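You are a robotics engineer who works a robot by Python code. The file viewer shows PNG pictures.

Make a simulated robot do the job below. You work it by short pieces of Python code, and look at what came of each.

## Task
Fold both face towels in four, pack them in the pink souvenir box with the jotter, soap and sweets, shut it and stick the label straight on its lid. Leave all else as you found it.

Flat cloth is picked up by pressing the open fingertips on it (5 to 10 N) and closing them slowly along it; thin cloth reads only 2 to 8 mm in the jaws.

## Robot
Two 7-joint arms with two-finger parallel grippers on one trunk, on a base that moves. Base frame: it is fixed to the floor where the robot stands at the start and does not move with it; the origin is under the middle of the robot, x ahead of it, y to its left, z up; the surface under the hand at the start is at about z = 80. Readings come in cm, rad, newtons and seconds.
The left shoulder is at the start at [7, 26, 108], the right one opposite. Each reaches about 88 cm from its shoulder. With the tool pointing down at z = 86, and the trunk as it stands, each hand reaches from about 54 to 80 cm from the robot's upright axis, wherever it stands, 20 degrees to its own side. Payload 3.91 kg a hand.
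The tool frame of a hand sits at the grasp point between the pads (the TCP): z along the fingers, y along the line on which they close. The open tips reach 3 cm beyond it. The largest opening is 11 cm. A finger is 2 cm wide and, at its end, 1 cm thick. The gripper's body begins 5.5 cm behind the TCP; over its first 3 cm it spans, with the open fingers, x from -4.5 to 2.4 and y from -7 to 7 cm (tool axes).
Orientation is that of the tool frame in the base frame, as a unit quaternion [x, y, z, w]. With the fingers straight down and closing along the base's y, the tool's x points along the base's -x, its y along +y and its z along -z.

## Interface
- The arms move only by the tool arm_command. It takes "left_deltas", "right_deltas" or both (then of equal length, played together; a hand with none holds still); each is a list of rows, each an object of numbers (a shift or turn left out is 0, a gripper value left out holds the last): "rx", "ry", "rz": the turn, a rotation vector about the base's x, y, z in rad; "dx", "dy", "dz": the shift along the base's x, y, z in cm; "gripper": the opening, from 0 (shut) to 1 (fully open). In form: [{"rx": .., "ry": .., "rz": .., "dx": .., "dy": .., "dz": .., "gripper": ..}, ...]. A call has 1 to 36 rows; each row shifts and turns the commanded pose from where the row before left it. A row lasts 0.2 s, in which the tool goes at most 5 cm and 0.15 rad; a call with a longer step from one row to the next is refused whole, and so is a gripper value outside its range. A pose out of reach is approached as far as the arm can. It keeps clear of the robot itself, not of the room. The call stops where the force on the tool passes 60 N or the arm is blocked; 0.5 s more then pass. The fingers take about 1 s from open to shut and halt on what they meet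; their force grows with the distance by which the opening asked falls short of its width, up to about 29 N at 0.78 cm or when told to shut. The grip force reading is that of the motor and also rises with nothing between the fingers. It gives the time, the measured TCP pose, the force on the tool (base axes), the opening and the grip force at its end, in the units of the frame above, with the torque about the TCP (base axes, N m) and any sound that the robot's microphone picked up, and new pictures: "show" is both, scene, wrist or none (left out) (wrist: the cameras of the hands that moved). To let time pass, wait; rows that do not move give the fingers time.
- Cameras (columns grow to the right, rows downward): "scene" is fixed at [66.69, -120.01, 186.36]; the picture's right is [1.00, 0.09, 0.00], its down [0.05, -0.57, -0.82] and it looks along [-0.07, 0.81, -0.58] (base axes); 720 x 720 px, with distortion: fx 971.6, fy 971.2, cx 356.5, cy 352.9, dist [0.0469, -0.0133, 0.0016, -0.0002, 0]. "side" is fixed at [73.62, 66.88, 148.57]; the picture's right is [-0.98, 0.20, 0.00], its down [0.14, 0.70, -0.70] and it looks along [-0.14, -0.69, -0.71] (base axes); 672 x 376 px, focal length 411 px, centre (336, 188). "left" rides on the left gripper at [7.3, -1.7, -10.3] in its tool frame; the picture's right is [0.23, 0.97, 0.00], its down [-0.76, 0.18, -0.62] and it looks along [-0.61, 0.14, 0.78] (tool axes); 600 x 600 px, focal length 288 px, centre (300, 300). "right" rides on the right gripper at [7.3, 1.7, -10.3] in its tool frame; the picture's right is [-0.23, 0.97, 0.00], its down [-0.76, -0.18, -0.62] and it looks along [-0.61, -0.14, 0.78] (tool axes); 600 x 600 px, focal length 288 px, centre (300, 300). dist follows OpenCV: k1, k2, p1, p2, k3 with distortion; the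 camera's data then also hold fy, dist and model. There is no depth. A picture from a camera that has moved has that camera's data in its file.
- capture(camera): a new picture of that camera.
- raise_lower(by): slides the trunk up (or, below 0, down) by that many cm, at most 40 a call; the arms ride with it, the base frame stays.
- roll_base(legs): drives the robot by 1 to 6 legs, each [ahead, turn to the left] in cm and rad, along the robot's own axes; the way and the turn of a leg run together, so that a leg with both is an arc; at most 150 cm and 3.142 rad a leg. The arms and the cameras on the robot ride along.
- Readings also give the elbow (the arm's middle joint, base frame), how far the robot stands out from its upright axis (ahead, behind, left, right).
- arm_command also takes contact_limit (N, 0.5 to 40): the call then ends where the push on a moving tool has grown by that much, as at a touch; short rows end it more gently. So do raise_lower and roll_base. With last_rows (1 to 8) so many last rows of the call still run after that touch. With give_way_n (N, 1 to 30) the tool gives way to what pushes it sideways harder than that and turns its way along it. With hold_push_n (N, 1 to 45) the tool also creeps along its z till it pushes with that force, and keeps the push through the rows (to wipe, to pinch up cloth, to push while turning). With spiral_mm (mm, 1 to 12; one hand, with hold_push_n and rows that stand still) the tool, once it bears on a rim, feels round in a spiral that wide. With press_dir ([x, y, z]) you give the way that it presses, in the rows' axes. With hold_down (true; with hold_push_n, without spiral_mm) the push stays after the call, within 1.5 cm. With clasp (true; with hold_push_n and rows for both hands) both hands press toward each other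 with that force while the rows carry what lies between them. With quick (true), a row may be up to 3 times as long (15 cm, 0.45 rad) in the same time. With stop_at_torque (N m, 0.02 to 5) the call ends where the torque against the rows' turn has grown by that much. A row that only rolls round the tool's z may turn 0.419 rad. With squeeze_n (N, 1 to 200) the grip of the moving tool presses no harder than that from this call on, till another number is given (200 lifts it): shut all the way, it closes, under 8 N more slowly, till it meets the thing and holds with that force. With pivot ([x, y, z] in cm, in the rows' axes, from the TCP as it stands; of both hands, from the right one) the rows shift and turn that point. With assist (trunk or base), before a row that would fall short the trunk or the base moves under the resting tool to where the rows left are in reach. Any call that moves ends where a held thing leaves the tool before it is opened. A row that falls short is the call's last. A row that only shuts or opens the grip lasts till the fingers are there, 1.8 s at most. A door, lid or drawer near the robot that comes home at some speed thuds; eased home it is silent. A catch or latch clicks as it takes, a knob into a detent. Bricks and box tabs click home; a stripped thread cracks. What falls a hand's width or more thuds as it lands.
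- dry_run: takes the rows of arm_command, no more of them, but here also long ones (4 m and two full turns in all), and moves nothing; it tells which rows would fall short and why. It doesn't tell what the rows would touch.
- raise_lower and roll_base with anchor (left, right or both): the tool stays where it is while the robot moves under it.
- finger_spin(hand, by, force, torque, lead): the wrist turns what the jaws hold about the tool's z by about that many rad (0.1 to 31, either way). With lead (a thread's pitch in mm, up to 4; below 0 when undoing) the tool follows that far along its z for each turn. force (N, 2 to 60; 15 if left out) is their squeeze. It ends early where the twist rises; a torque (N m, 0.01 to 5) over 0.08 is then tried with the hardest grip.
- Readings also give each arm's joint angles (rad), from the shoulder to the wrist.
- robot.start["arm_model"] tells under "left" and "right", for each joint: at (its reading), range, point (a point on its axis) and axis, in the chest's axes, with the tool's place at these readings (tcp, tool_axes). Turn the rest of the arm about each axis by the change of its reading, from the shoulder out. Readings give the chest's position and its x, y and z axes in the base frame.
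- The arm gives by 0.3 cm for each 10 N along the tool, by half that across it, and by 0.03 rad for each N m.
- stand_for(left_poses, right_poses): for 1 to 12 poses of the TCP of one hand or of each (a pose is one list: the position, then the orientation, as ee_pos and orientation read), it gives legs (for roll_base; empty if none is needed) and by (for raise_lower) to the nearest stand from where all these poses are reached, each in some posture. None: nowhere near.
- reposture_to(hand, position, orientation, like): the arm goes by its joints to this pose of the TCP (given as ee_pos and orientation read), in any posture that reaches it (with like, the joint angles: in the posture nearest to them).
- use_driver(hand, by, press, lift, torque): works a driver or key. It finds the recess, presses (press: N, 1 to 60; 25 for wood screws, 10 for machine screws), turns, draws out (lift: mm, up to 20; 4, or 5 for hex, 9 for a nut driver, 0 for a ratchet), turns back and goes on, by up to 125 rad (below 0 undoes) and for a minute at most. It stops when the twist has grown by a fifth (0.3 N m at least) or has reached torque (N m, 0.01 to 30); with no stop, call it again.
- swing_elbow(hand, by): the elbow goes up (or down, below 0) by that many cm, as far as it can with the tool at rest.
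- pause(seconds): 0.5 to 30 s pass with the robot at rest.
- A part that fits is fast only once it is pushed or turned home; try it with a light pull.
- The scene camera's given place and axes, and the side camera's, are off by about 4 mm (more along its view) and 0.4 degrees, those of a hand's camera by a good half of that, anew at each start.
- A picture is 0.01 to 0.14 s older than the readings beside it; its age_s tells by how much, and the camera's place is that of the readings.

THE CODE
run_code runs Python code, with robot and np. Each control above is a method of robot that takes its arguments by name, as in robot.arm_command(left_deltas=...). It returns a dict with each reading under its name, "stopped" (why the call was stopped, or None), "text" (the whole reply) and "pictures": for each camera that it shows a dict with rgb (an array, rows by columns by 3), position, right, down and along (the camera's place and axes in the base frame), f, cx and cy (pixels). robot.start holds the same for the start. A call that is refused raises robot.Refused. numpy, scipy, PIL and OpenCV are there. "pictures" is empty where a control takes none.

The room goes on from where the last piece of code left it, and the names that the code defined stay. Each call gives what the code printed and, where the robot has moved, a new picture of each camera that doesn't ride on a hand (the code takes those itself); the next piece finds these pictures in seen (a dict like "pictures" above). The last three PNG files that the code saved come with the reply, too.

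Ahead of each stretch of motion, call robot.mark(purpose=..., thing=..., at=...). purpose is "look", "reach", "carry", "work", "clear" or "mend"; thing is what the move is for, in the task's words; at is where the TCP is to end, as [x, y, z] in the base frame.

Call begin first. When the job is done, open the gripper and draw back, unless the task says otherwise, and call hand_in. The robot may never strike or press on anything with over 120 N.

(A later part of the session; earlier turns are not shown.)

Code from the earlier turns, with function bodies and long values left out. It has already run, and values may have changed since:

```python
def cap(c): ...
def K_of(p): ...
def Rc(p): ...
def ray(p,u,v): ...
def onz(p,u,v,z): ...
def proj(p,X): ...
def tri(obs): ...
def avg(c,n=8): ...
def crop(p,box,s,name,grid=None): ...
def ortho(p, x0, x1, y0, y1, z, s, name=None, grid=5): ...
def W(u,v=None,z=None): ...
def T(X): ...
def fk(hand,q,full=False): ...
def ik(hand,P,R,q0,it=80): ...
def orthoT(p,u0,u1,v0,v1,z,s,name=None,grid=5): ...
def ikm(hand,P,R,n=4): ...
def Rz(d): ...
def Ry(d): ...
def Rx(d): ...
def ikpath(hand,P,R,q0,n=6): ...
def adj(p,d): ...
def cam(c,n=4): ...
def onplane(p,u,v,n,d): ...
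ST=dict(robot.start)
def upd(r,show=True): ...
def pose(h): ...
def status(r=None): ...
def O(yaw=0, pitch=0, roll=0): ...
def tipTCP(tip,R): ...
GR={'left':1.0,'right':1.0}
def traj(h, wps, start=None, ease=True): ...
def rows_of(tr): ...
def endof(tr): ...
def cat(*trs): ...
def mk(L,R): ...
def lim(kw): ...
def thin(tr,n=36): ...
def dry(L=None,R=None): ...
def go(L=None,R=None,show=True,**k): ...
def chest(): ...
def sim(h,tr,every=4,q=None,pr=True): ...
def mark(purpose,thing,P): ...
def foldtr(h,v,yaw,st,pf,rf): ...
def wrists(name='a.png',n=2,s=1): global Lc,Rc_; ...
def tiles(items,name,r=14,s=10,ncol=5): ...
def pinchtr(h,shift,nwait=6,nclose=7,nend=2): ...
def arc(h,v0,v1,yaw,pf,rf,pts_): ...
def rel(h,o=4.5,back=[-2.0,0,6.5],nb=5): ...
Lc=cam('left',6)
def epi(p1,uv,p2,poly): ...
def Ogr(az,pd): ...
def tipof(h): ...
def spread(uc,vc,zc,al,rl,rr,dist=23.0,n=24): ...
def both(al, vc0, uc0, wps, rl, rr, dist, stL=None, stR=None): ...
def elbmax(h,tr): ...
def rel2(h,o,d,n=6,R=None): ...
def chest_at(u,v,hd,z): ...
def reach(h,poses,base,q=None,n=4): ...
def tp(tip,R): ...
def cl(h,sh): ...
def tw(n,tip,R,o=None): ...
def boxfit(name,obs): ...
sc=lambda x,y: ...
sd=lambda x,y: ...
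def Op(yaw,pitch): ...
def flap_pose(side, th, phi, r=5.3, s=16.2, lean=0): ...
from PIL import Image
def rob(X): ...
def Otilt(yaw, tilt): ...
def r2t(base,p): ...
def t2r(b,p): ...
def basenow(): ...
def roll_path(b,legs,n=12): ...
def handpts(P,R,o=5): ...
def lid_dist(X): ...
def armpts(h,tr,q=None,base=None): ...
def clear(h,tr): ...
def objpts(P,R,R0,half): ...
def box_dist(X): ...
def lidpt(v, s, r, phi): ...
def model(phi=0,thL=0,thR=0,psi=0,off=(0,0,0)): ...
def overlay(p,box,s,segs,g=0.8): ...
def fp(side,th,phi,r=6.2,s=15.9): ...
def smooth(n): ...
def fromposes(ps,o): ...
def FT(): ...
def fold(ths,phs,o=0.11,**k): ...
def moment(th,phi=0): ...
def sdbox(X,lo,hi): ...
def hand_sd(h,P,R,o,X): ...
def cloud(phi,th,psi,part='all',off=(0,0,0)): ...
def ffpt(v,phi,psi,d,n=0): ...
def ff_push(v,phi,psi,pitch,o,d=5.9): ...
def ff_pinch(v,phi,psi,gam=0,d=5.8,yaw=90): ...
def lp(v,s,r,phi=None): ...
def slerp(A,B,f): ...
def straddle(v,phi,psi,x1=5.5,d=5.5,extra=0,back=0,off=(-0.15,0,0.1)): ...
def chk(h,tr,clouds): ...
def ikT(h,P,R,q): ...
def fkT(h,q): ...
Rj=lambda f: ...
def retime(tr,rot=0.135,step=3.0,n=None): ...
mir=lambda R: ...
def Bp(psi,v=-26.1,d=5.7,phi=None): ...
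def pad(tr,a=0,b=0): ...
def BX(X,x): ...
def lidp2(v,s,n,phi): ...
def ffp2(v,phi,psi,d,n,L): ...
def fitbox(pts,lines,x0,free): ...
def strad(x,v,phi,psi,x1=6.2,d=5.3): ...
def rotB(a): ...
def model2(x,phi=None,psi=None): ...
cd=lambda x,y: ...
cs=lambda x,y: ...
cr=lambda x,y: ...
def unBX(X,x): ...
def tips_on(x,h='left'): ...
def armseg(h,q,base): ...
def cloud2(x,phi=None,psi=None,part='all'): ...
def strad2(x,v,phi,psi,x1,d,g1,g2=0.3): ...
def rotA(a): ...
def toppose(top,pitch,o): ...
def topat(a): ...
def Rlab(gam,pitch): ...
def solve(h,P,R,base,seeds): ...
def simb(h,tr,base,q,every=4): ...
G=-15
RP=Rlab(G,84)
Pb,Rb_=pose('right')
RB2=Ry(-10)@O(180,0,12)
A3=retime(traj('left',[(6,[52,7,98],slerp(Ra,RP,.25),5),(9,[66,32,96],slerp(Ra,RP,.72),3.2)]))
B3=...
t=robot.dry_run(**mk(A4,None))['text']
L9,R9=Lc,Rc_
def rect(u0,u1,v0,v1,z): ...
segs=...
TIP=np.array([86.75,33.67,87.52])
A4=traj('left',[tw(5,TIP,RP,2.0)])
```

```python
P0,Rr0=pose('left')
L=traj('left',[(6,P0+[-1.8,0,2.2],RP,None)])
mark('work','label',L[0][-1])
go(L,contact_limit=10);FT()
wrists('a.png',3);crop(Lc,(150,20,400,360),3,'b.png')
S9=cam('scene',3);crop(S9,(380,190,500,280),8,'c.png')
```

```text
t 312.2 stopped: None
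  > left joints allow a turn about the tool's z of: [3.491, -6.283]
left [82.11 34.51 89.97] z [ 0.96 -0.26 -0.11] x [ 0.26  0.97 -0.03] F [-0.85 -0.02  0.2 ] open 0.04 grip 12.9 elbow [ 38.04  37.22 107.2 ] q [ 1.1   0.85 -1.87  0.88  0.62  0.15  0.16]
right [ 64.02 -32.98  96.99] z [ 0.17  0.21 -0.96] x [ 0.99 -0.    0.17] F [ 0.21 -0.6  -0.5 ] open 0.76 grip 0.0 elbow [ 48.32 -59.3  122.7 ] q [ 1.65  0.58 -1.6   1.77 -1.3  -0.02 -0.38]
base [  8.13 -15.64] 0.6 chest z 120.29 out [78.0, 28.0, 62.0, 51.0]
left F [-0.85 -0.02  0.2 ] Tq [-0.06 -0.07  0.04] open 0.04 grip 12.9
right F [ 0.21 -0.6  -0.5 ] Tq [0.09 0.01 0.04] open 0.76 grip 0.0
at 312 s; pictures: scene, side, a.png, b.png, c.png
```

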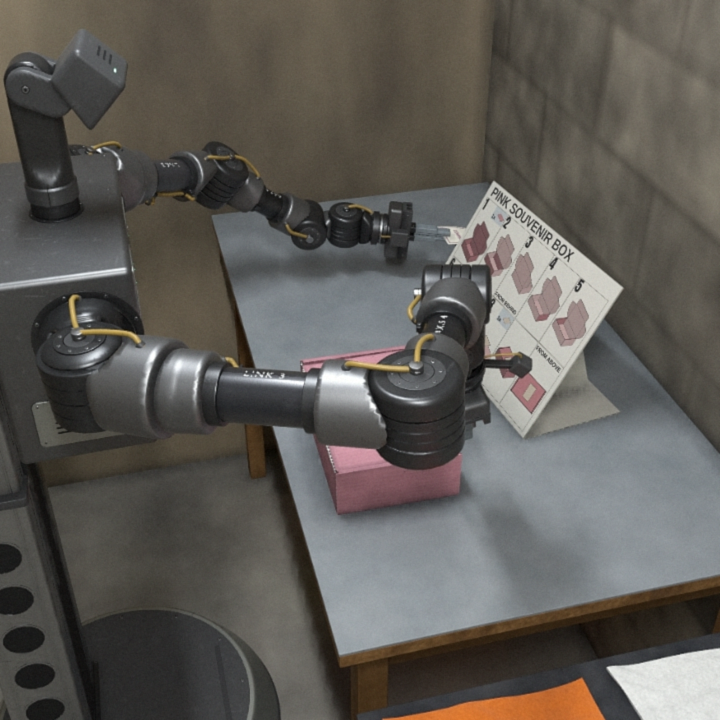

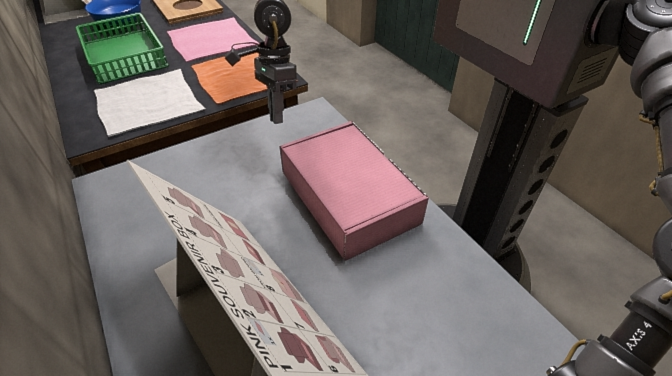

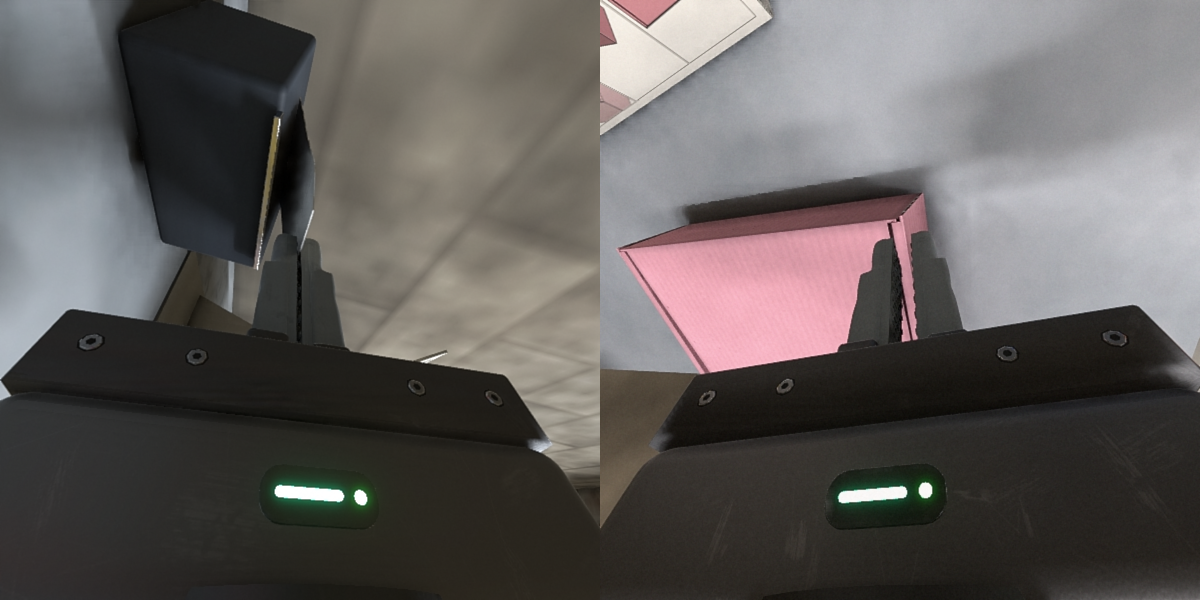

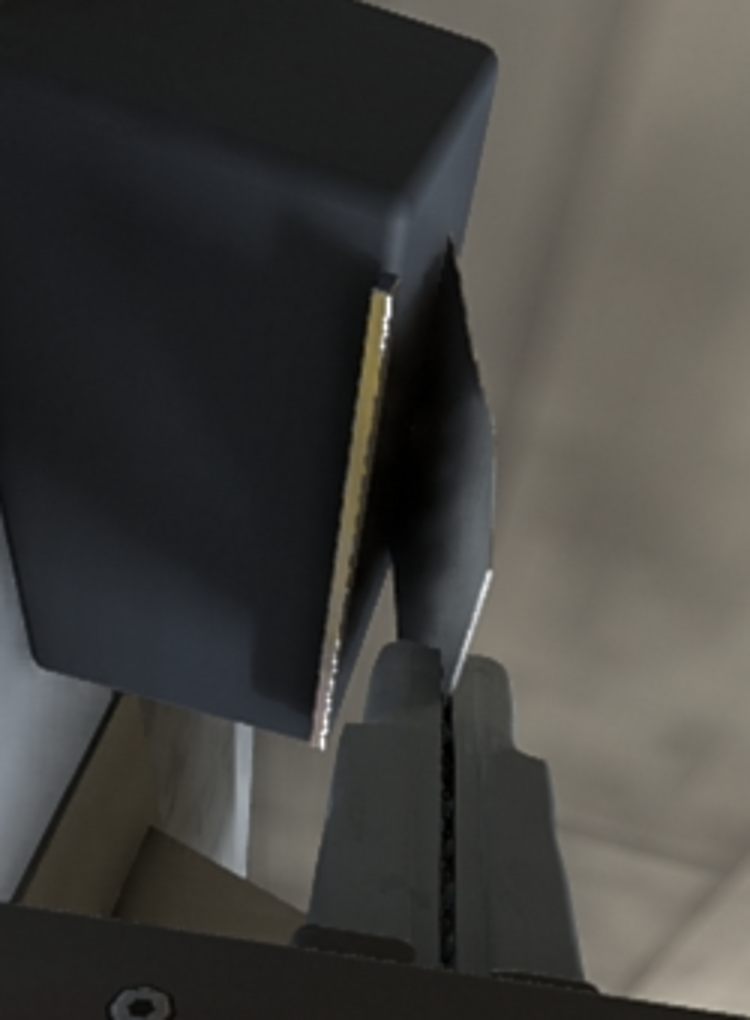

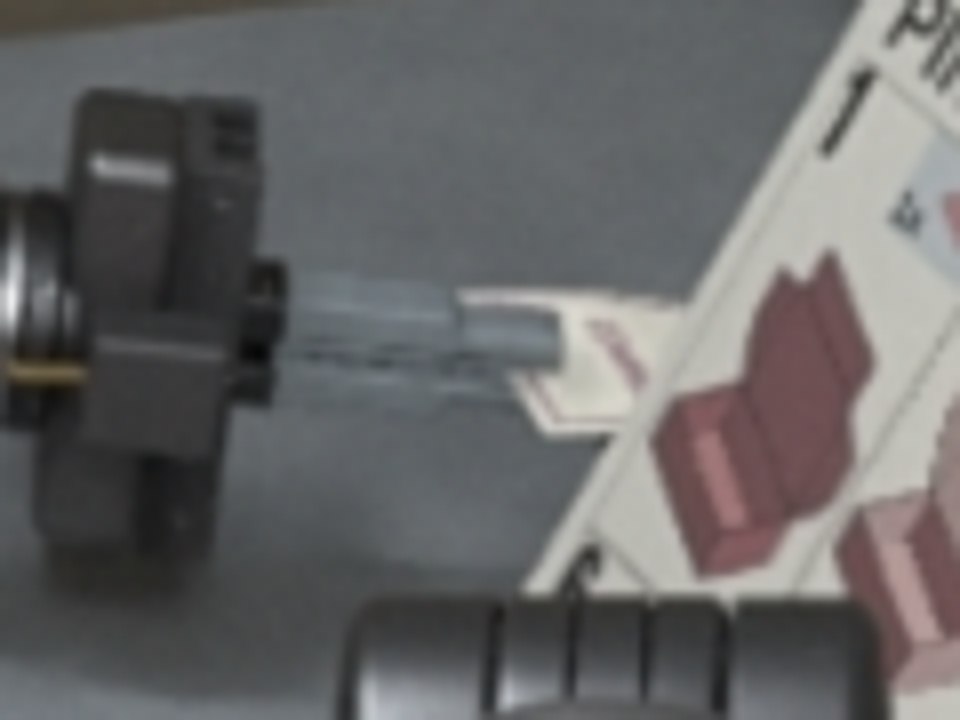

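```python
P0,_=pose('left')
L=traj('left',[(5,P0+[-4,-0.5,5],RP,None)])
mark('carry','label',L[0][-1]);go(L,show=False)
mark('carry','label',L[0][-1]+[-17,0,0])
upd(robot.roll_base(legs=[[-17,0]]))
RQ=Rlab(G-0.9,72)
A5=retime(traj('left',[tw(7,[55,12,96.5],slerp(RP,RQ,.5)),tw(9,[52.0,-15.6,95.5],RQ)]))
A6=traj('left',[tw(5,[51.7,-15.6,89.7],RQ)],start=endof(A5))
sim('left',cat(A5,A6),3);dry(cat(A5,A6))
wrists('a.png',3)
```

```text
t 315.3 stopped: None
left [60.71 33.87 95.17] z [ 0.96 -0.25 -0.1 ] x [ 0.25  0.97 -0.03] F [-0.5   0.07  0.5 ] open 0.04 grip 12.9 elbow [ 16.89  41.87 112.4 ] q [ 1.25  1.05 -1.97  1.28  0.59  0.    0.06]
right [ 46.64 -33.13  97.09] z [ 0.17  0.21 -0.96] x [ 0.98 -0.    0.17] F [ 0.25 -0.51 -0.2 ] open 0.76 grip 0.1 elbow [ 31.11 -59.42 122.6 ] q [ 1.65  0.58 -1.6   1.77 -1.31 -0.02 -0.38]
base [ -9.77 -15.87] 0.6 chest z 120.12 out [74.0, 28.0, 65.0, 51.0]
0 [60.71 33.87 95.17] e0.000 [ 1.25  1.05 -1.97  1.27  0.59 -0.    0.06] elb [ 16.73  41.9  112.38] j5 [34.97 40.69 97.75]
3 [58.12 28.62 95.83] e0.000 [ 1.3   1.09 -1.99  1.54  0.55 -0.17 -0.04] elb [ 15.61  42.86 113.7 ] j5 [32.97 36.81 99.2 ]
6 [54.7  20.8  96.65] e0.000 [ 1.32  1.09 -2.    1.82  0.54 -0.42 -0.16] elb [ 15.92  42.73 113.96] j5 [ 30.64  30.68 100.3 ]
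9 [52.15 12.64 97.1 ] e0.000 [ 1.3   0.99 -1.99  2.    0.59 -0.67 -0.28] elb [ 18.76  40.64 112.83] j5 [ 29.46  23.81 100.57]
12 [51.    4.15 96.98] e0.000 [ 1.26  0.8  -1.95  2.06  0.68 -0.9  -0.4 ] elb [ 23.4   35.88 110.36] j5 [29.62 15.95 99.78]
15 [50.13 -4.38 96.75] e0.000 [ 1.21  0.58 -1.92  2.04  0.82 -1.09 -0.55] elb [ 27.62  28.96 107.46] j5 [29.73  7.38 98.63]
18 [ 49.43 -12.52  96.47] e0.000 [ 1.19  0.36 -1.91  1.95  0.93 -1.23 -0.65] elb [ 30.45  21.09 105.65] j5 [29.79 -1.   97.91]
21 [ 49.22 -14.78  95.79] e0.000 [ 1.17  0.3  -1.89  1.91  0.91 -1.25 -0.63] elb [ 30.74  19.   104.93] j5 [29.81 -3.19 97.5 ]
24 [ 48.99 -14.78  91.19] e0.000 [ 1.12  0.27 -1.97  1.82  0.98 -1.17 -0.63] elb [ 29.94  18.15 102.86] j5 [29.04 -3.18 93.25]
25 [ 48.96 -14.78  90.59] e0.000 [ 1.11  0.27 -1.98  1.81  0.99 -1.16 -0.63] elb [ 29.79  18.06 102.55] j5 [28.94 -3.17 92.71]
{'left_deltas': (25, np.float64(2.86), np.float64(0.013))}
every row is in reach
at 315 s; pictures: scene, side, a.png
```

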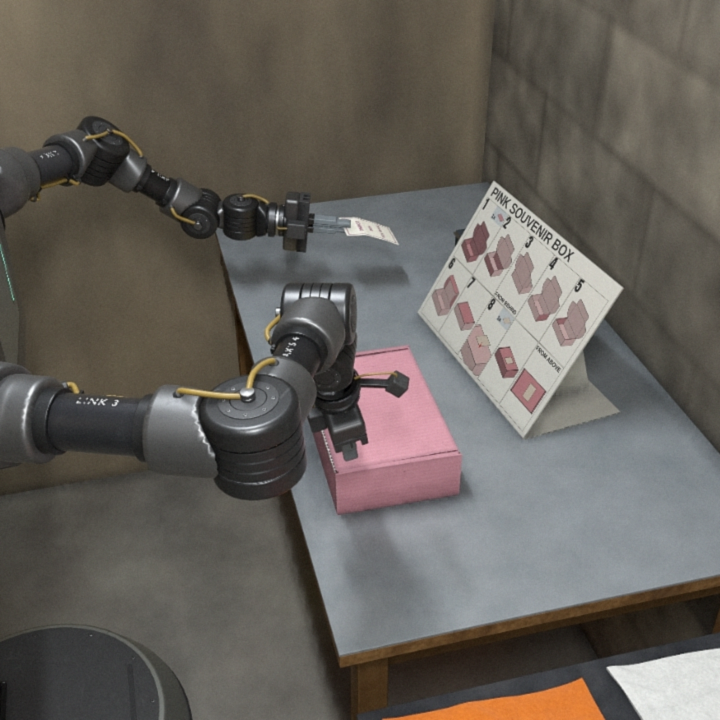

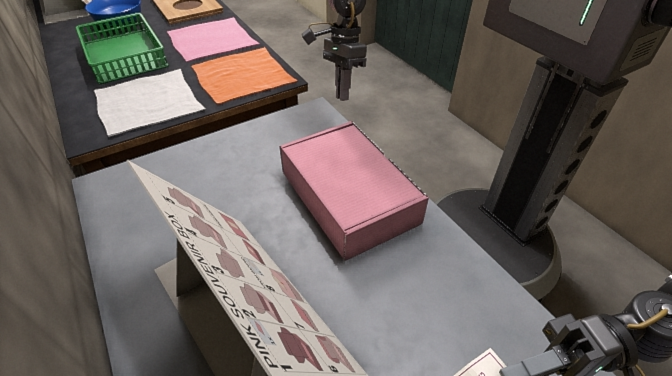

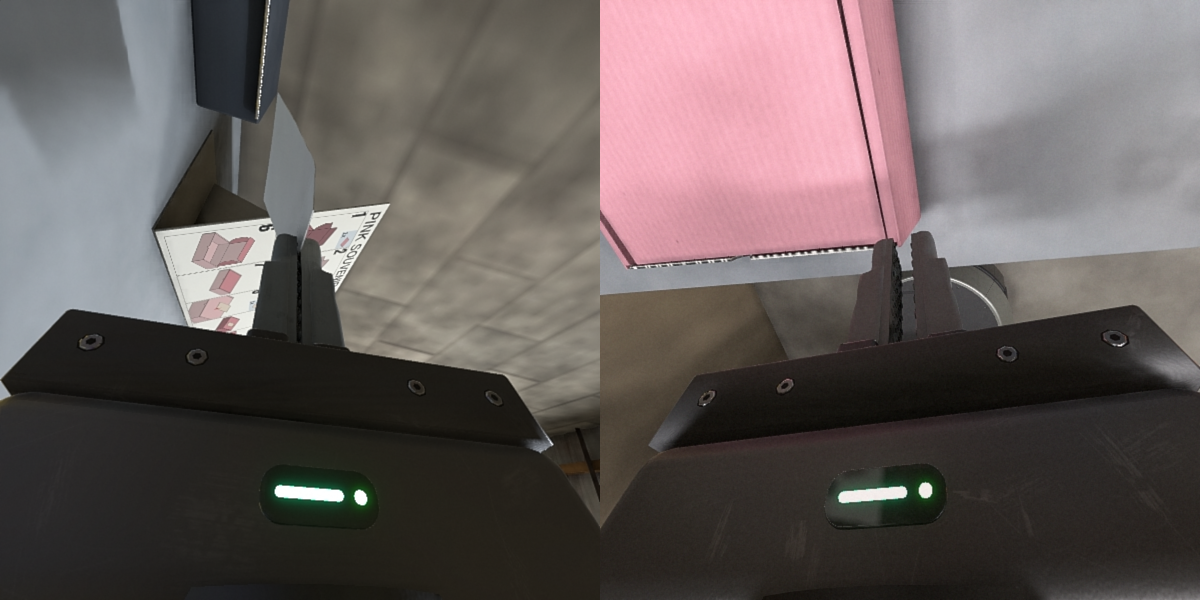

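```python
L10=Lc;S10=cam('scene',5);D10=cam('side',5);R10=Rc_
crop(L10,(250,80,330,260),5.5,'a.png',10)
crop(S10,(335,205,410,255),13,'b.png',10)
crop(D10,(270,115,440,270),5.5,'c.png',20)
```

```text
at 315 s; pictures: a.png, b.png, c.png
```

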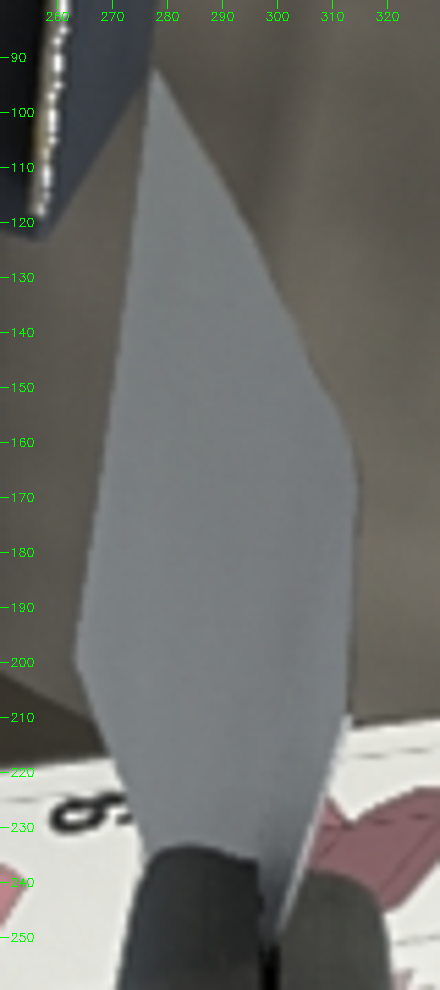

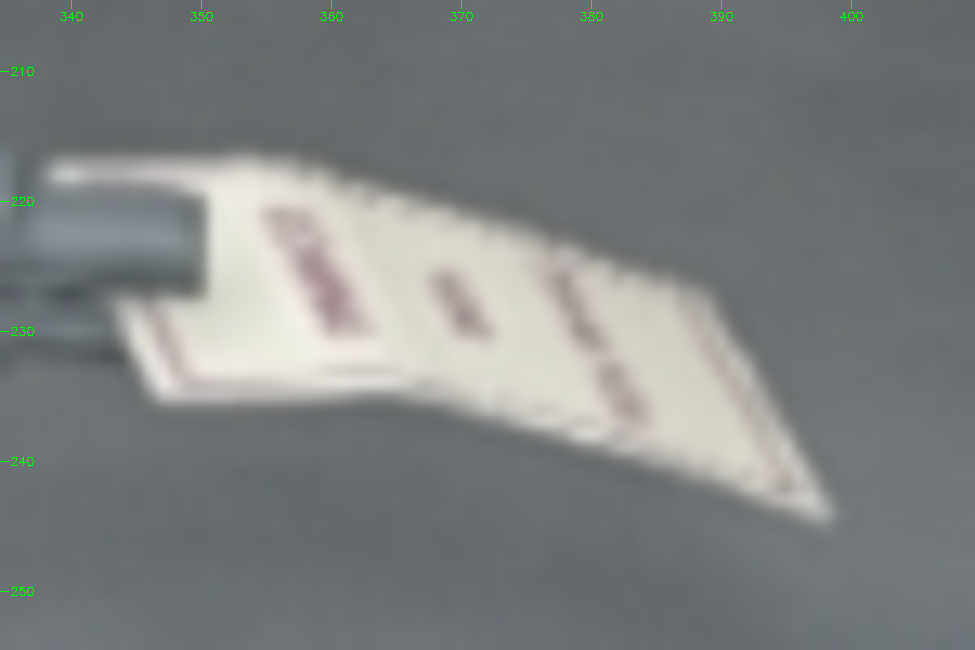

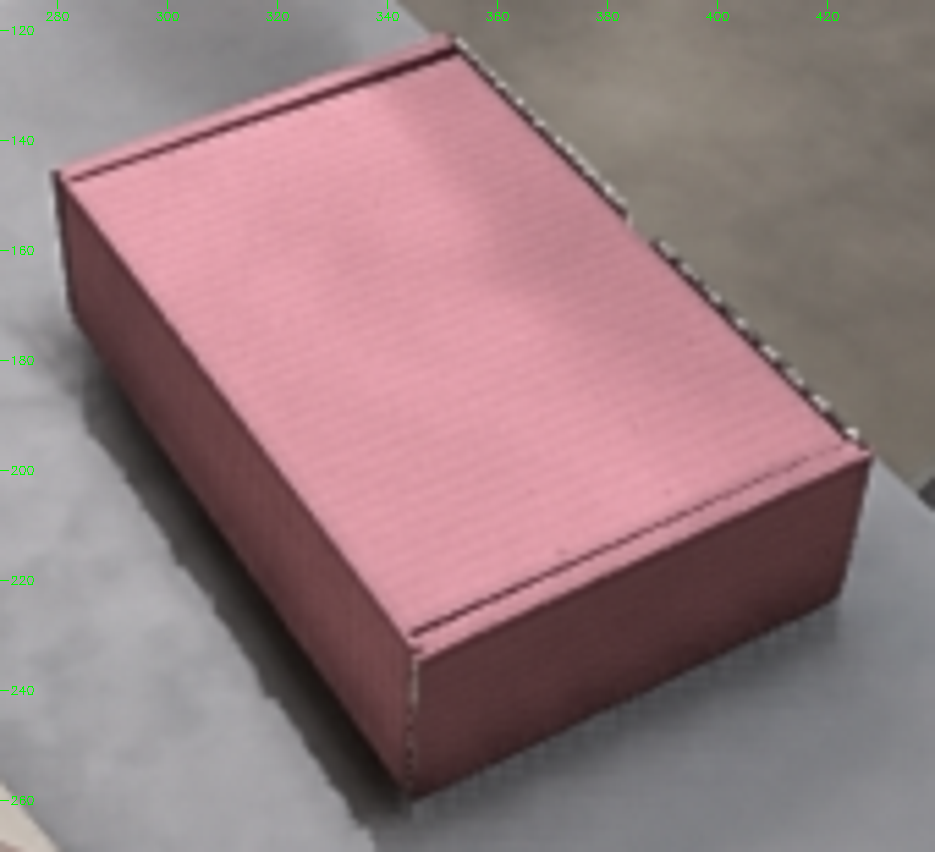

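```python
cs=lambda x,y:(335+x/13-.5,205+y/13-.5);cl=lambda x,y:(250+x/5.5-.5,80+y/5.5-.5);cd=lambda x,y:(270+x/5.5-.5,115+y/5.5-.5)
Pa,Ra=pose('left');tipA=Pa+3*Ra[:,2];print('tip',tipA)
LP={}
for nm,a,b in[('nearL',cl(349,716),cs(48,162)),('bendL',cl(357,465),cs(270,155)),('farL',cl(155,68),cs(712,290)),('farR',cl(74,658),cs(838,525))]:
    X,res=tri([(L10,*a),(S10,*b)]);LP[nm]=T(X);print(nm,T(X),T(X)-tipA,res)
pts=[(D10,'BRt',*cd(54,171)),(D10,'BLt',*cd(415,660)),(D10,'BLb',*cd(412,802)),(D10,'FLt',*cd(872,453)),(D10,'FLb',*cd(839,597)),(D10,'FRt',*cd(451,33))]
xs=fitbox(pts,[],[1,0,-1,90,90,18.9,7.7],[0,1,2])
print('lid centre',BX([55.05,-15.2,88.4],xs))
orthoT(R10,42,68,-34,2,88.4,28,'a.png',2)
```

```text
tip [63.59 33.11 94.88]
nearL [62.11 36.93 95.06] [-1.48  3.82  0.19] [array([-3.1,  0.7]), array([ 0.1, -0.6])]
bendL [65.64 36.86 94.72] [ 2.04  3.75 -0.15] [array([-2.1,  0.5]), array([ 0. , -0.5])]
farL [72.82 36.76 91.49] [ 9.23  3.65 -3.39] [array([-2.4,  0.7]), array([ 0.1, -0.7])]
farR [72.73 29.15 91.43] [ 9.13 -3.95 -3.45] [array([-2.7,  0.8]), array([ 0.3, -1.1])]
du,dv,yaw,phi,psi,L,D [ 0.77 -0.28 -1.44 90.   90.   18.9   7.7 ]
[ 0.  -0.   0.1 -0.1  0.1  0.1 -0.2 -0.2 -0.2  0.2  0.1  0. ]
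lid centre [ 55.82 -15.49  88.4 ]
at 315 s; pictures: a.png
```

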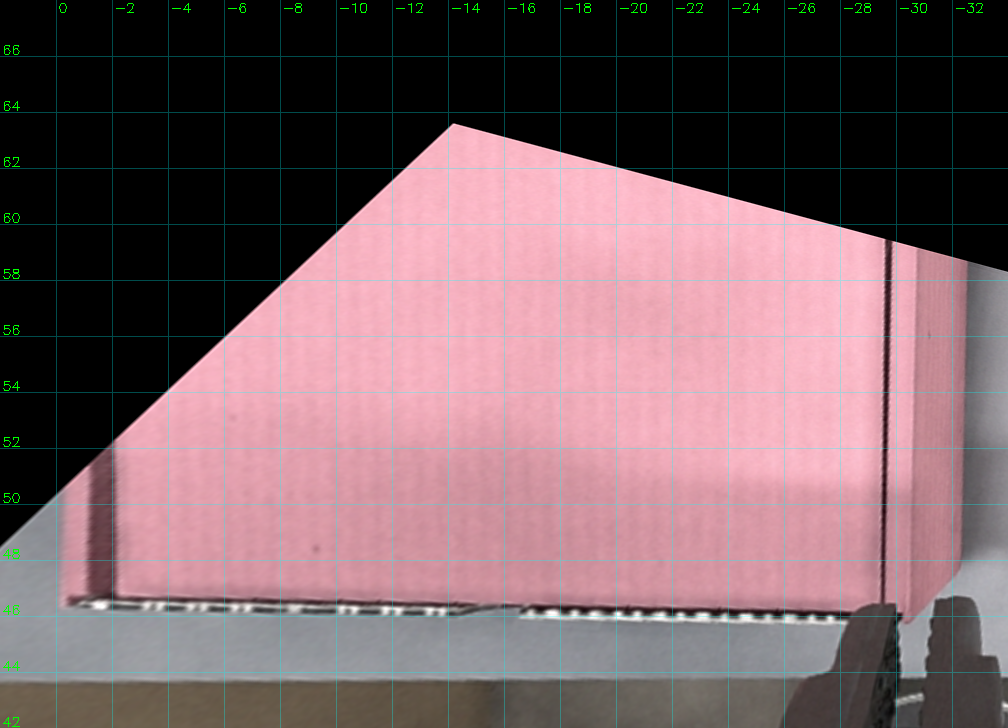

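```python
Pa,Ra=pose('left')
def RQf(pitch): return Rz(-0.4)@Ry(84-pitch)@Ra
RQ=RQf(75);RB3=Rz(-1.2)@O(180,24)
A5=retime(traj('left',[tw(7,[56.5,12,97],slerp(Ra,RQ,.5)),tw(10,[53.0,-15.3,95.6],RQ)]))
B5=retime(traj('right',[tw(9,[60,-25,97],slerp(pose('right')[1],RB3,.6),2),tw(len(A5[0])-10,[63,-15.8,97],RB3,3.0)]))
print(lim(mk(A5,B5)))
A6=traj('left',[tw(6,[51.75,-15.3,89.9],RQ)],start=endof(A5));B6=traj('right',[tw(6,[60.8,-15.6,88.4],RB3)],start=endof(B5))
sim('left',cat(A5,A6),8);sim('right',cat(B5,B6),8);dry(cat(A5,A6),cat(B5,B6))
LL,RR=cat(A5,A6),cat(B5,B6)
print([round(min(hand_sd('right',RR[0][i],RR[1][i],RR[2][i],handpts(LL[0][i],LL[1][i],0))),1) for i in range(len(LL[0]))])
print('arm-arm',min(np.linalg.norm(a[0][:,None]-b[0][None],axis=2).min() for a,b in zip(armpts('left',LL),armpts('right',RR))))
```

```text
{'left_deltas': (20, np.float64(2.89), np.float64(0.01)), 'right_deltas': (20, np.float64(2.29), np.float64(0.026))}
0 [60.71 33.87 95.17] e0.000 [ 1.25  1.05 -1.97  1.27  0.59 -0.    0.06] elb [ 16.73  41.9  112.38] j5 [34.97 40.69 97.75]
8 [54.12 14.74 97.44] e0.000 [ 1.31  1.   -1.98  1.92  0.59 -0.6  -0.25] elb [ 18.59  40.81 113.05] j5 [ 30.83  25.38 100.39]
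16 [50.86 -8.08 96.73] e0.000 [ 1.18  0.45 -1.92  1.96  0.97 -1.11 -0.69] elb [ 29.12  24.66 105.72] j5 [30.13  2.92 97.08]
24 [ 49.27 -14.52  92.12] e0.001 [ 1.1   0.25 -1.99  1.8   1.16 -1.14 -0.79] elb [ 29.78  17.3  102.21] j5 [28.47 -3.92 92.41]
26 [ 48.95 -14.52  90.64] e0.000 [ 1.08  0.24 -2.    1.77  1.17 -1.12 -0.79] elb [ 29.35  17.05 101.36] j5 [28.01 -3.93 91.05]
0 [ 46.64 -33.13  97.09] e0.000 [ 1.65  0.58 -1.6   1.77 -1.31 -0.02 -0.38] elb [ 30.95 -59.42 122.66] j5 [ 42.21 -38.89 122.82]
8 [ 58.29 -26.2   99.74] e0.000 [ 1.72  0.21 -1.7   1.19 -1.29 -0.03 -0.57] elb [ 34.8  -46.33 125.4 ] j5 [ 50.42 -28.89 125.15]
16 [ 61.36 -17.82  99.77] e0.000 [ 1.72 -0.1  -1.79  0.81 -1.26 -0.03 -0.61] elb [ 34.47 -34.65 125.18] j5 [ 51.33 -18.41 124.54]
24 [ 60.15 -15.63  93.37] e0.000 [ 1.62 -0.14 -1.83  0.84 -1.19 -0.14 -0.55] elb [ 34.47 -33.1  121.22] j5 [ 50.15 -15.99 118.1 ]
26 [ 59.58 -15.57  91.14] e0.000 [ 1.58 -0.13 -1.84  0.86 -1.16 -0.17 -0.53] elb [ 34.55 -33.38 119.88] j5 [ 49.8  -16.06 115.93]
{'left_deltas': (26, np.float64(2.89), np.float64(0.01)), 'right_deltas': (26, np.float64(2.29), np.float64(0.026))}
every row is in reach
[np.float64(59.0), np.float64(57.9), np.float64(55.1), np.float64(51.5), np.float64(47.7), np.float64(43.7), np.float64(39.7), np.float64(35.9), np.float64(32.3), np.float64(28.8), np.float64(25.4), np.float64(22.0), np.float64(18.3), np.float64(14.7), np.float64(11.5), np.float64(9.0), np.float64(7.9), np.float64(6.7), np.float64(6.6), np.float64(6.7), np.float64(6.7), np.float64(6.5), np.float64(5.9), np.float64(5.2), np.float64(4.5), np.float64(3.9), np.float64(3.7)]
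arm-arm 20.622234679404297
at 315 s; pictures: scene, side
```

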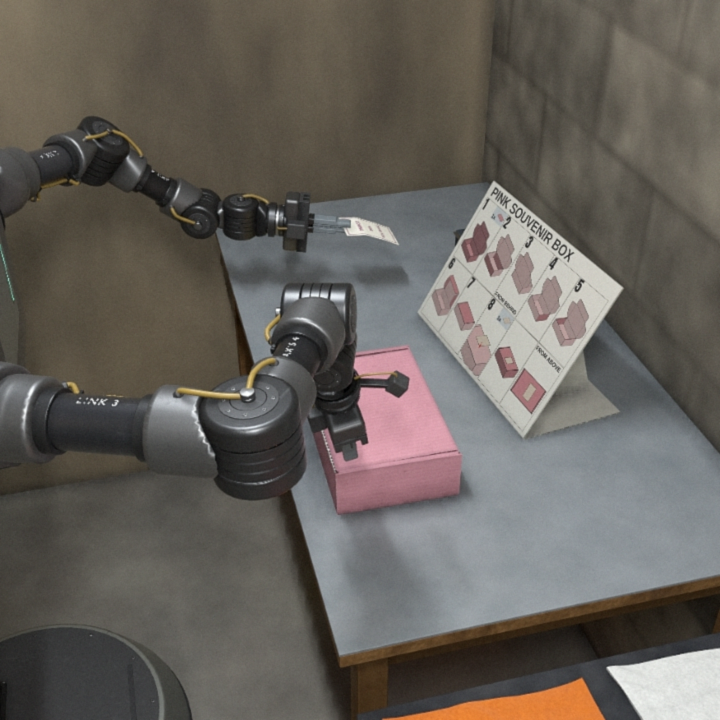

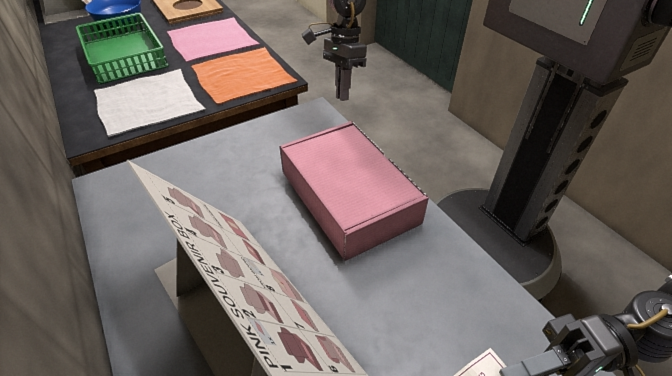

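```python
mark('carry','label',tipTCP([51.75,-15.3,89.9],RQ))
go(A5,B5)
wrists('a.png',4)
L11,R11=Lc,Rc_;D11=cam('side',5)
crop(R11,(150,100,450,340),3.6,'b.png',20)
crop(D11,(270,95,440,270),5.5,'c.png',20)
```

```text
t 319.6 stopped: None
  > left joints allow a turn about the tool's z of: [5.236, -4.014]
  > right joints allow a turn about the tool's z of: [6.283, -2.967]
left [ 50.42 -14.56  96.18] z [ 0.93 -0.26 -0.25] x [ 0.25  0.97 -0.07] F [-0.57 -0.12  0.  ] open 0.04 grip 13.0 elbow [ 30.89  18.32 104.4 ] q [ 1.16  0.28 -1.91  1.87  1.03 -1.21 -0.75]
right [ 61.98 -15.83  99.6 ] z [ 0.4  -0.01 -0.91] x [ 0.91 -0.02  0.4 ] F [ 0.18 -0.38 -0.4 ] open 2.86 grip 0.1 elbow [ 33.9  -31.47 125.6 ] q [ 1.75 -0.19 -1.93  0.74 -1.2   0.06 -0.56]
base [ -9.77 -15.87] 0.6 chest z 120.15 out [76.0, 28.0, 40.0, 33.0]
at 320 s; pictures: scene, side, a.png, b.png, c.png
```

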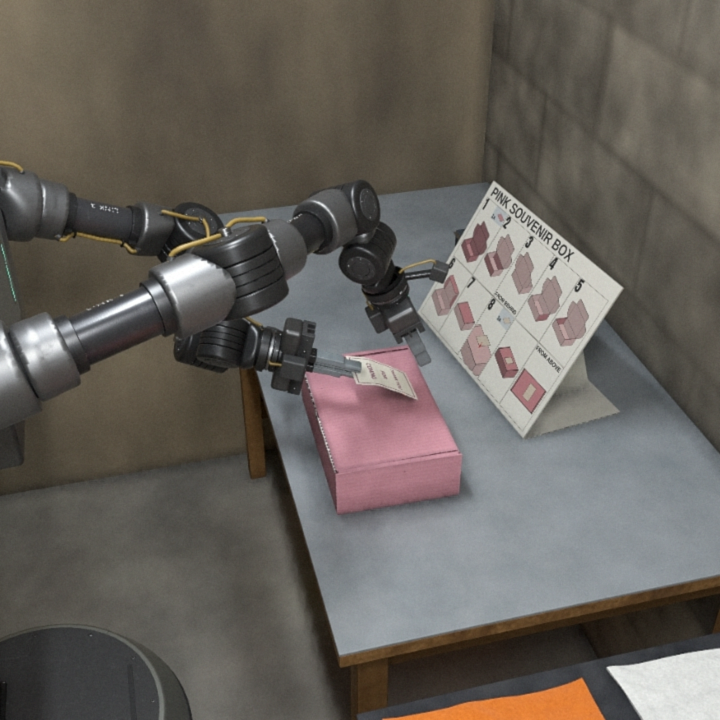

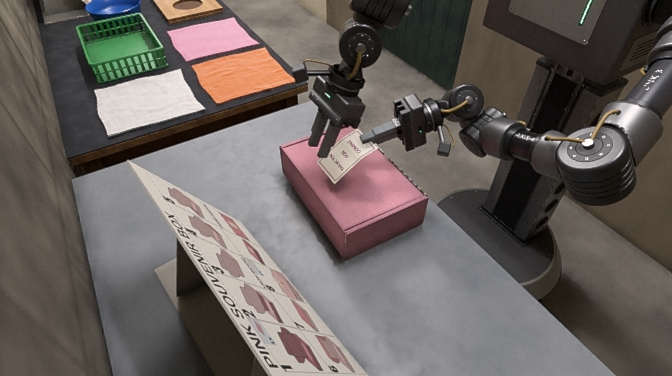

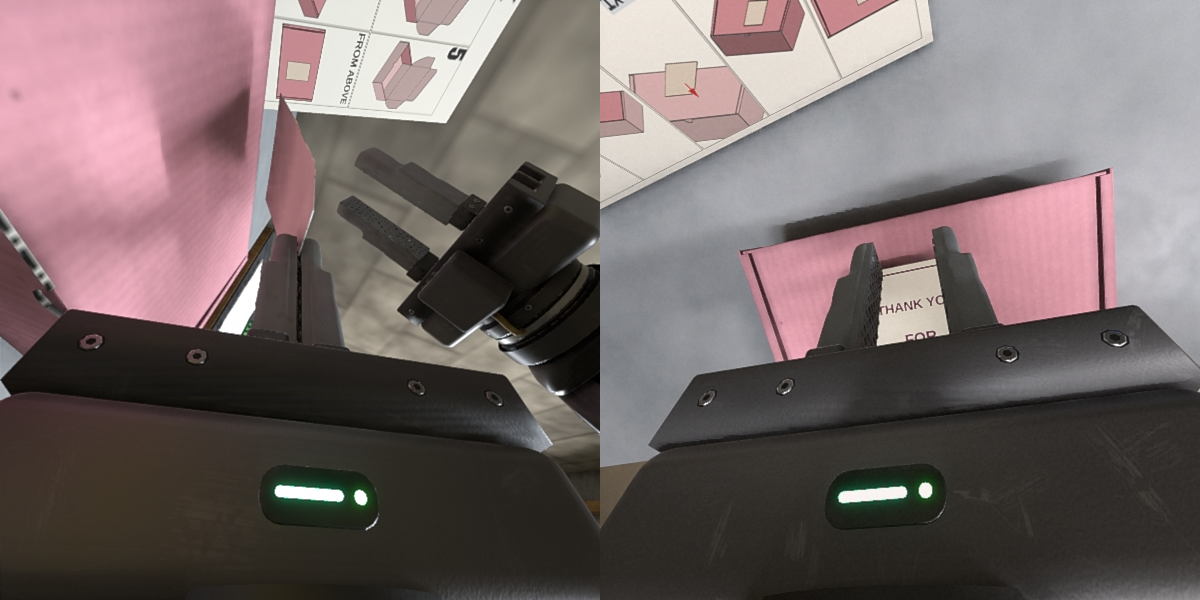

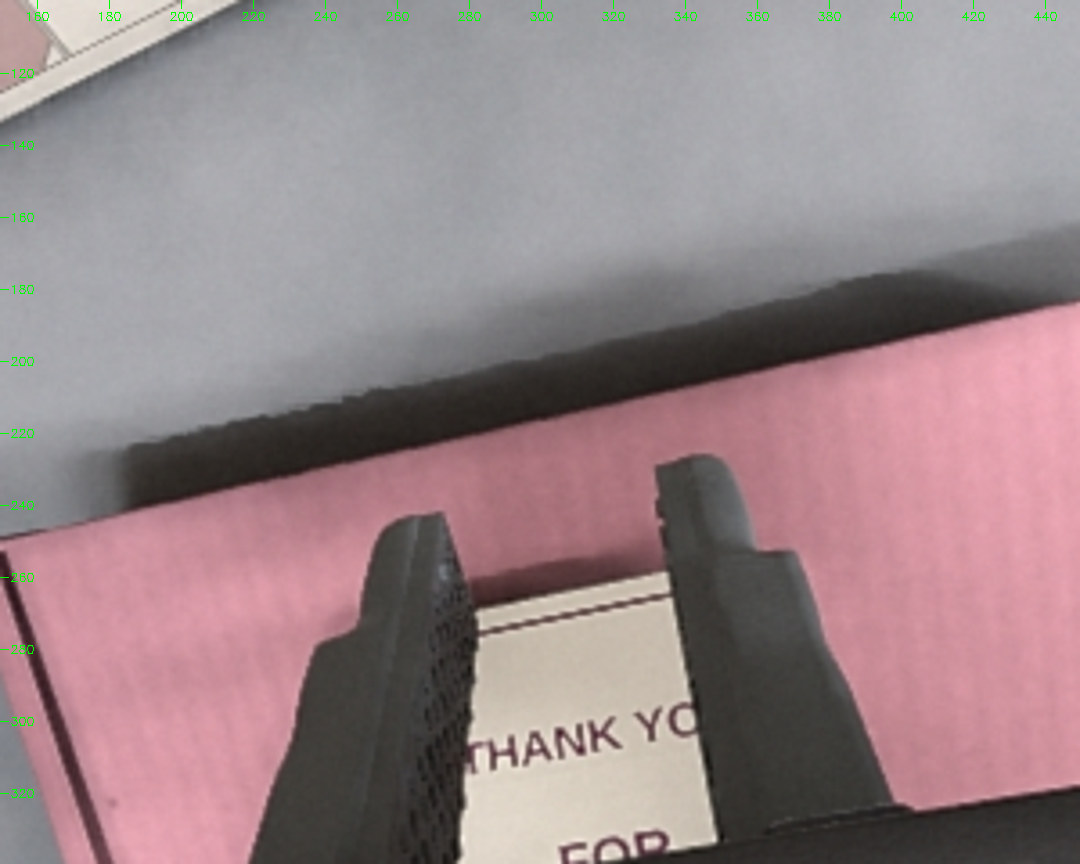

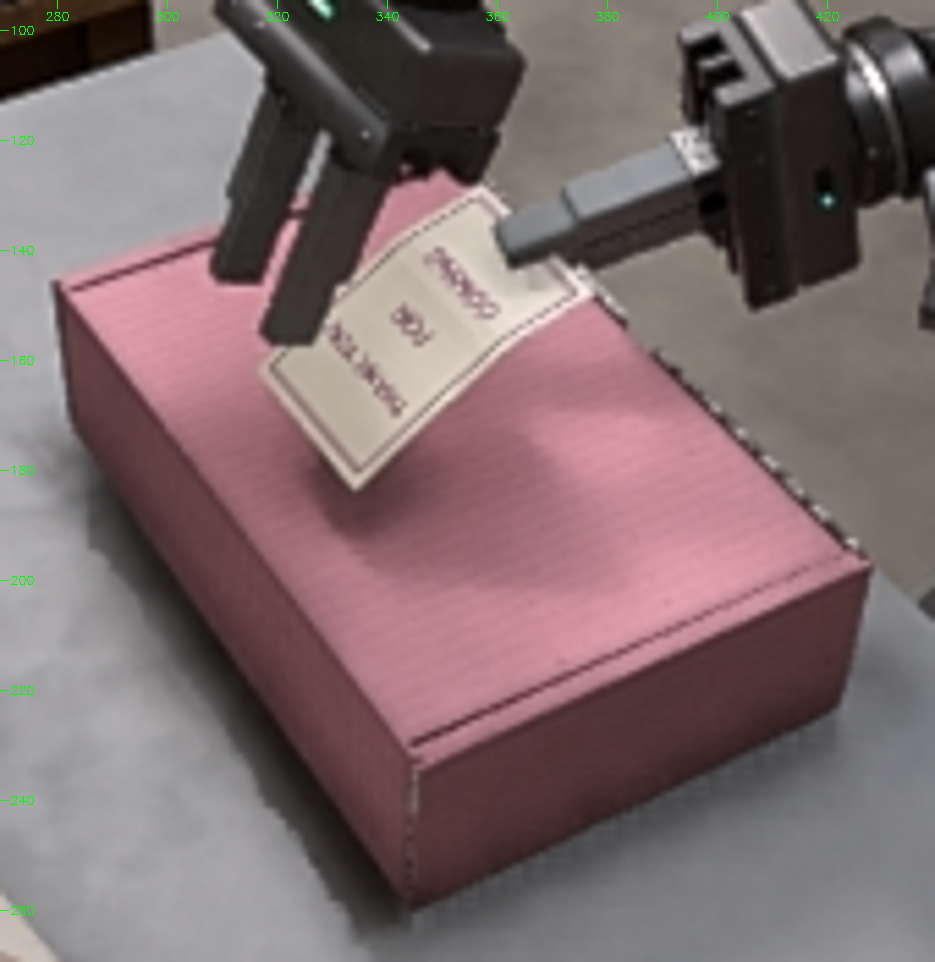

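```python
S11=cam('scene',5);crop(S11,(335,340,430,410),10,'a.png',10)
cd=lambda x,y:(270+x/5.5-.5,95+y/5.5-.5);cr=lambda x,y:(150+x/3.6-.5,100+y/3.6-.5)
for nm,a,b in[('farL',(279,93.5),cd(356,491)),('farR',(265,199),cd(259,373))]:
    X,res=tri([(L11,*a),(D11,*b)]);print(nm,T(X),res)
def ang(p,a,b,z): A,B=T(onz(p,*a,z)),T(onz(p,*b,z));print(A,B,np.degrees(np.arctan2(-(B-A)[0],(B-A)[1])).round(2) if (B-A)[1]>0 else np.degrees(np.arctan2((B-A)[0],-(B-A)[1])).round(2))
ang(R11,cr(478,607),cr(667,571),90.7);ang(R11,cr(480,634),cr(671,595),90.95);ang(R11,cr(135,508),cr(1075,302),88.4)
ang(D11,cd(356,491),cd(259,373),90.7);ang(D11,cd(415,770),cd(54,281),88.4)
print(T(onz(R11,140,251,88.4)),T(onz(R11,512.5,169,88.4)),pose('left')[0]+3*pose('left')[1][:,2])
```

```text
farL [ 61.79 -11.59  90.73] [array([-1.3, -3. ]), array([-0.3, -0.8])]
farR [ 61.67 -18.99  90.8 ] [array([-1.1, -2. ]), array([-0.1, -0.8])]
[ 62.06 -13.29  90.7 ] [ 61.95 -17.28  90.7 ] -1.57
[ 61.53 -13.25  90.95] [ 61.48 -17.27  90.95] -0.61
[65.77 -5.49 88.4 ] [ 65.26 -26.44  88.4 ] -1.39
[ 61.85 -11.4   90.7 ] [ 61.73 -18.85  90.7 ] -0.91
[65.81 -0.92 88.4 ] [ 65.05 -30.62  88.4 ] -1.47
[65.87 -1.06 88.4 ] [ 65.17 -30.83  88.4 ] [ 53.22 -15.35  95.43]
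at 320 s; pictures: a.png
```

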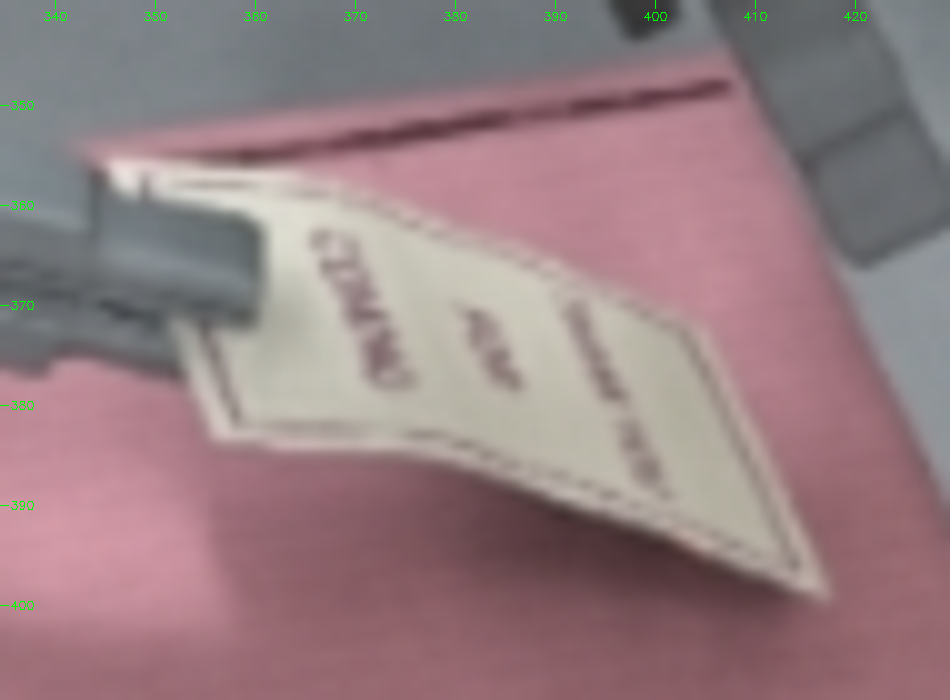

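```python
Pa,Ra=pose('left');t0=Pa+3*Ra[:,2];RQ=Rz(-0.4)@Ra
def tipat(z):
    h1=z-0.57-88.3;run=2.13+np.sqrt(7.75**2-min(h1,4.13)**2);return np.array([61.7-run,-15.72+(run-8.7)*0.024,z])
A6=traj('left',[tw(3,tipat(93.4),RQ),tw(2,tipat(92.2),RQ),tw(2,tipat(91.0),RQ),tw(3,tipat(89.95),RQ)])
B6=traj('right',[tw(10,[61.5,-15.8,91.0],RB3)])
print(tipat(93),tipat(89.95));dry(A6,B6)
mark('carry','label',A6[0][-1])
go(A6,B6,show=False);FT()
wrists('a.png',2)
D12=cam('side',4);S12=cam('scene',4)
Image.fromarray(np.hstack([overlay(D12,(270,100,440,270),3.8,[]),overlay(S12,(295,340,465,510),3.8,[])])).save('c.png')
orthoT(D12,44,68,-32,1,88.4,25,'b.png',2)
```

```text
[ 53.01 -15.72  93.  ] [ 51.9  -15.69  89.95]
{'left_deltas': (10, np.float64(0.85), np.float64(0.003)), 'right_deltas': (10, np.float64(0.9), np.float64(0.0))}
every row is in reach
left F [-0.7  -0.18  0.3 ] Tq [-0.03 -0.06  0.06] open 0.04 grip 12.6
right F [ 0.19 -0.07 -0.3 ] Tq [0.01 0.01 0.02] open 2.86 grip 0.0
at 322 s; pictures: scene, side, a.png, c.png, b.png
```

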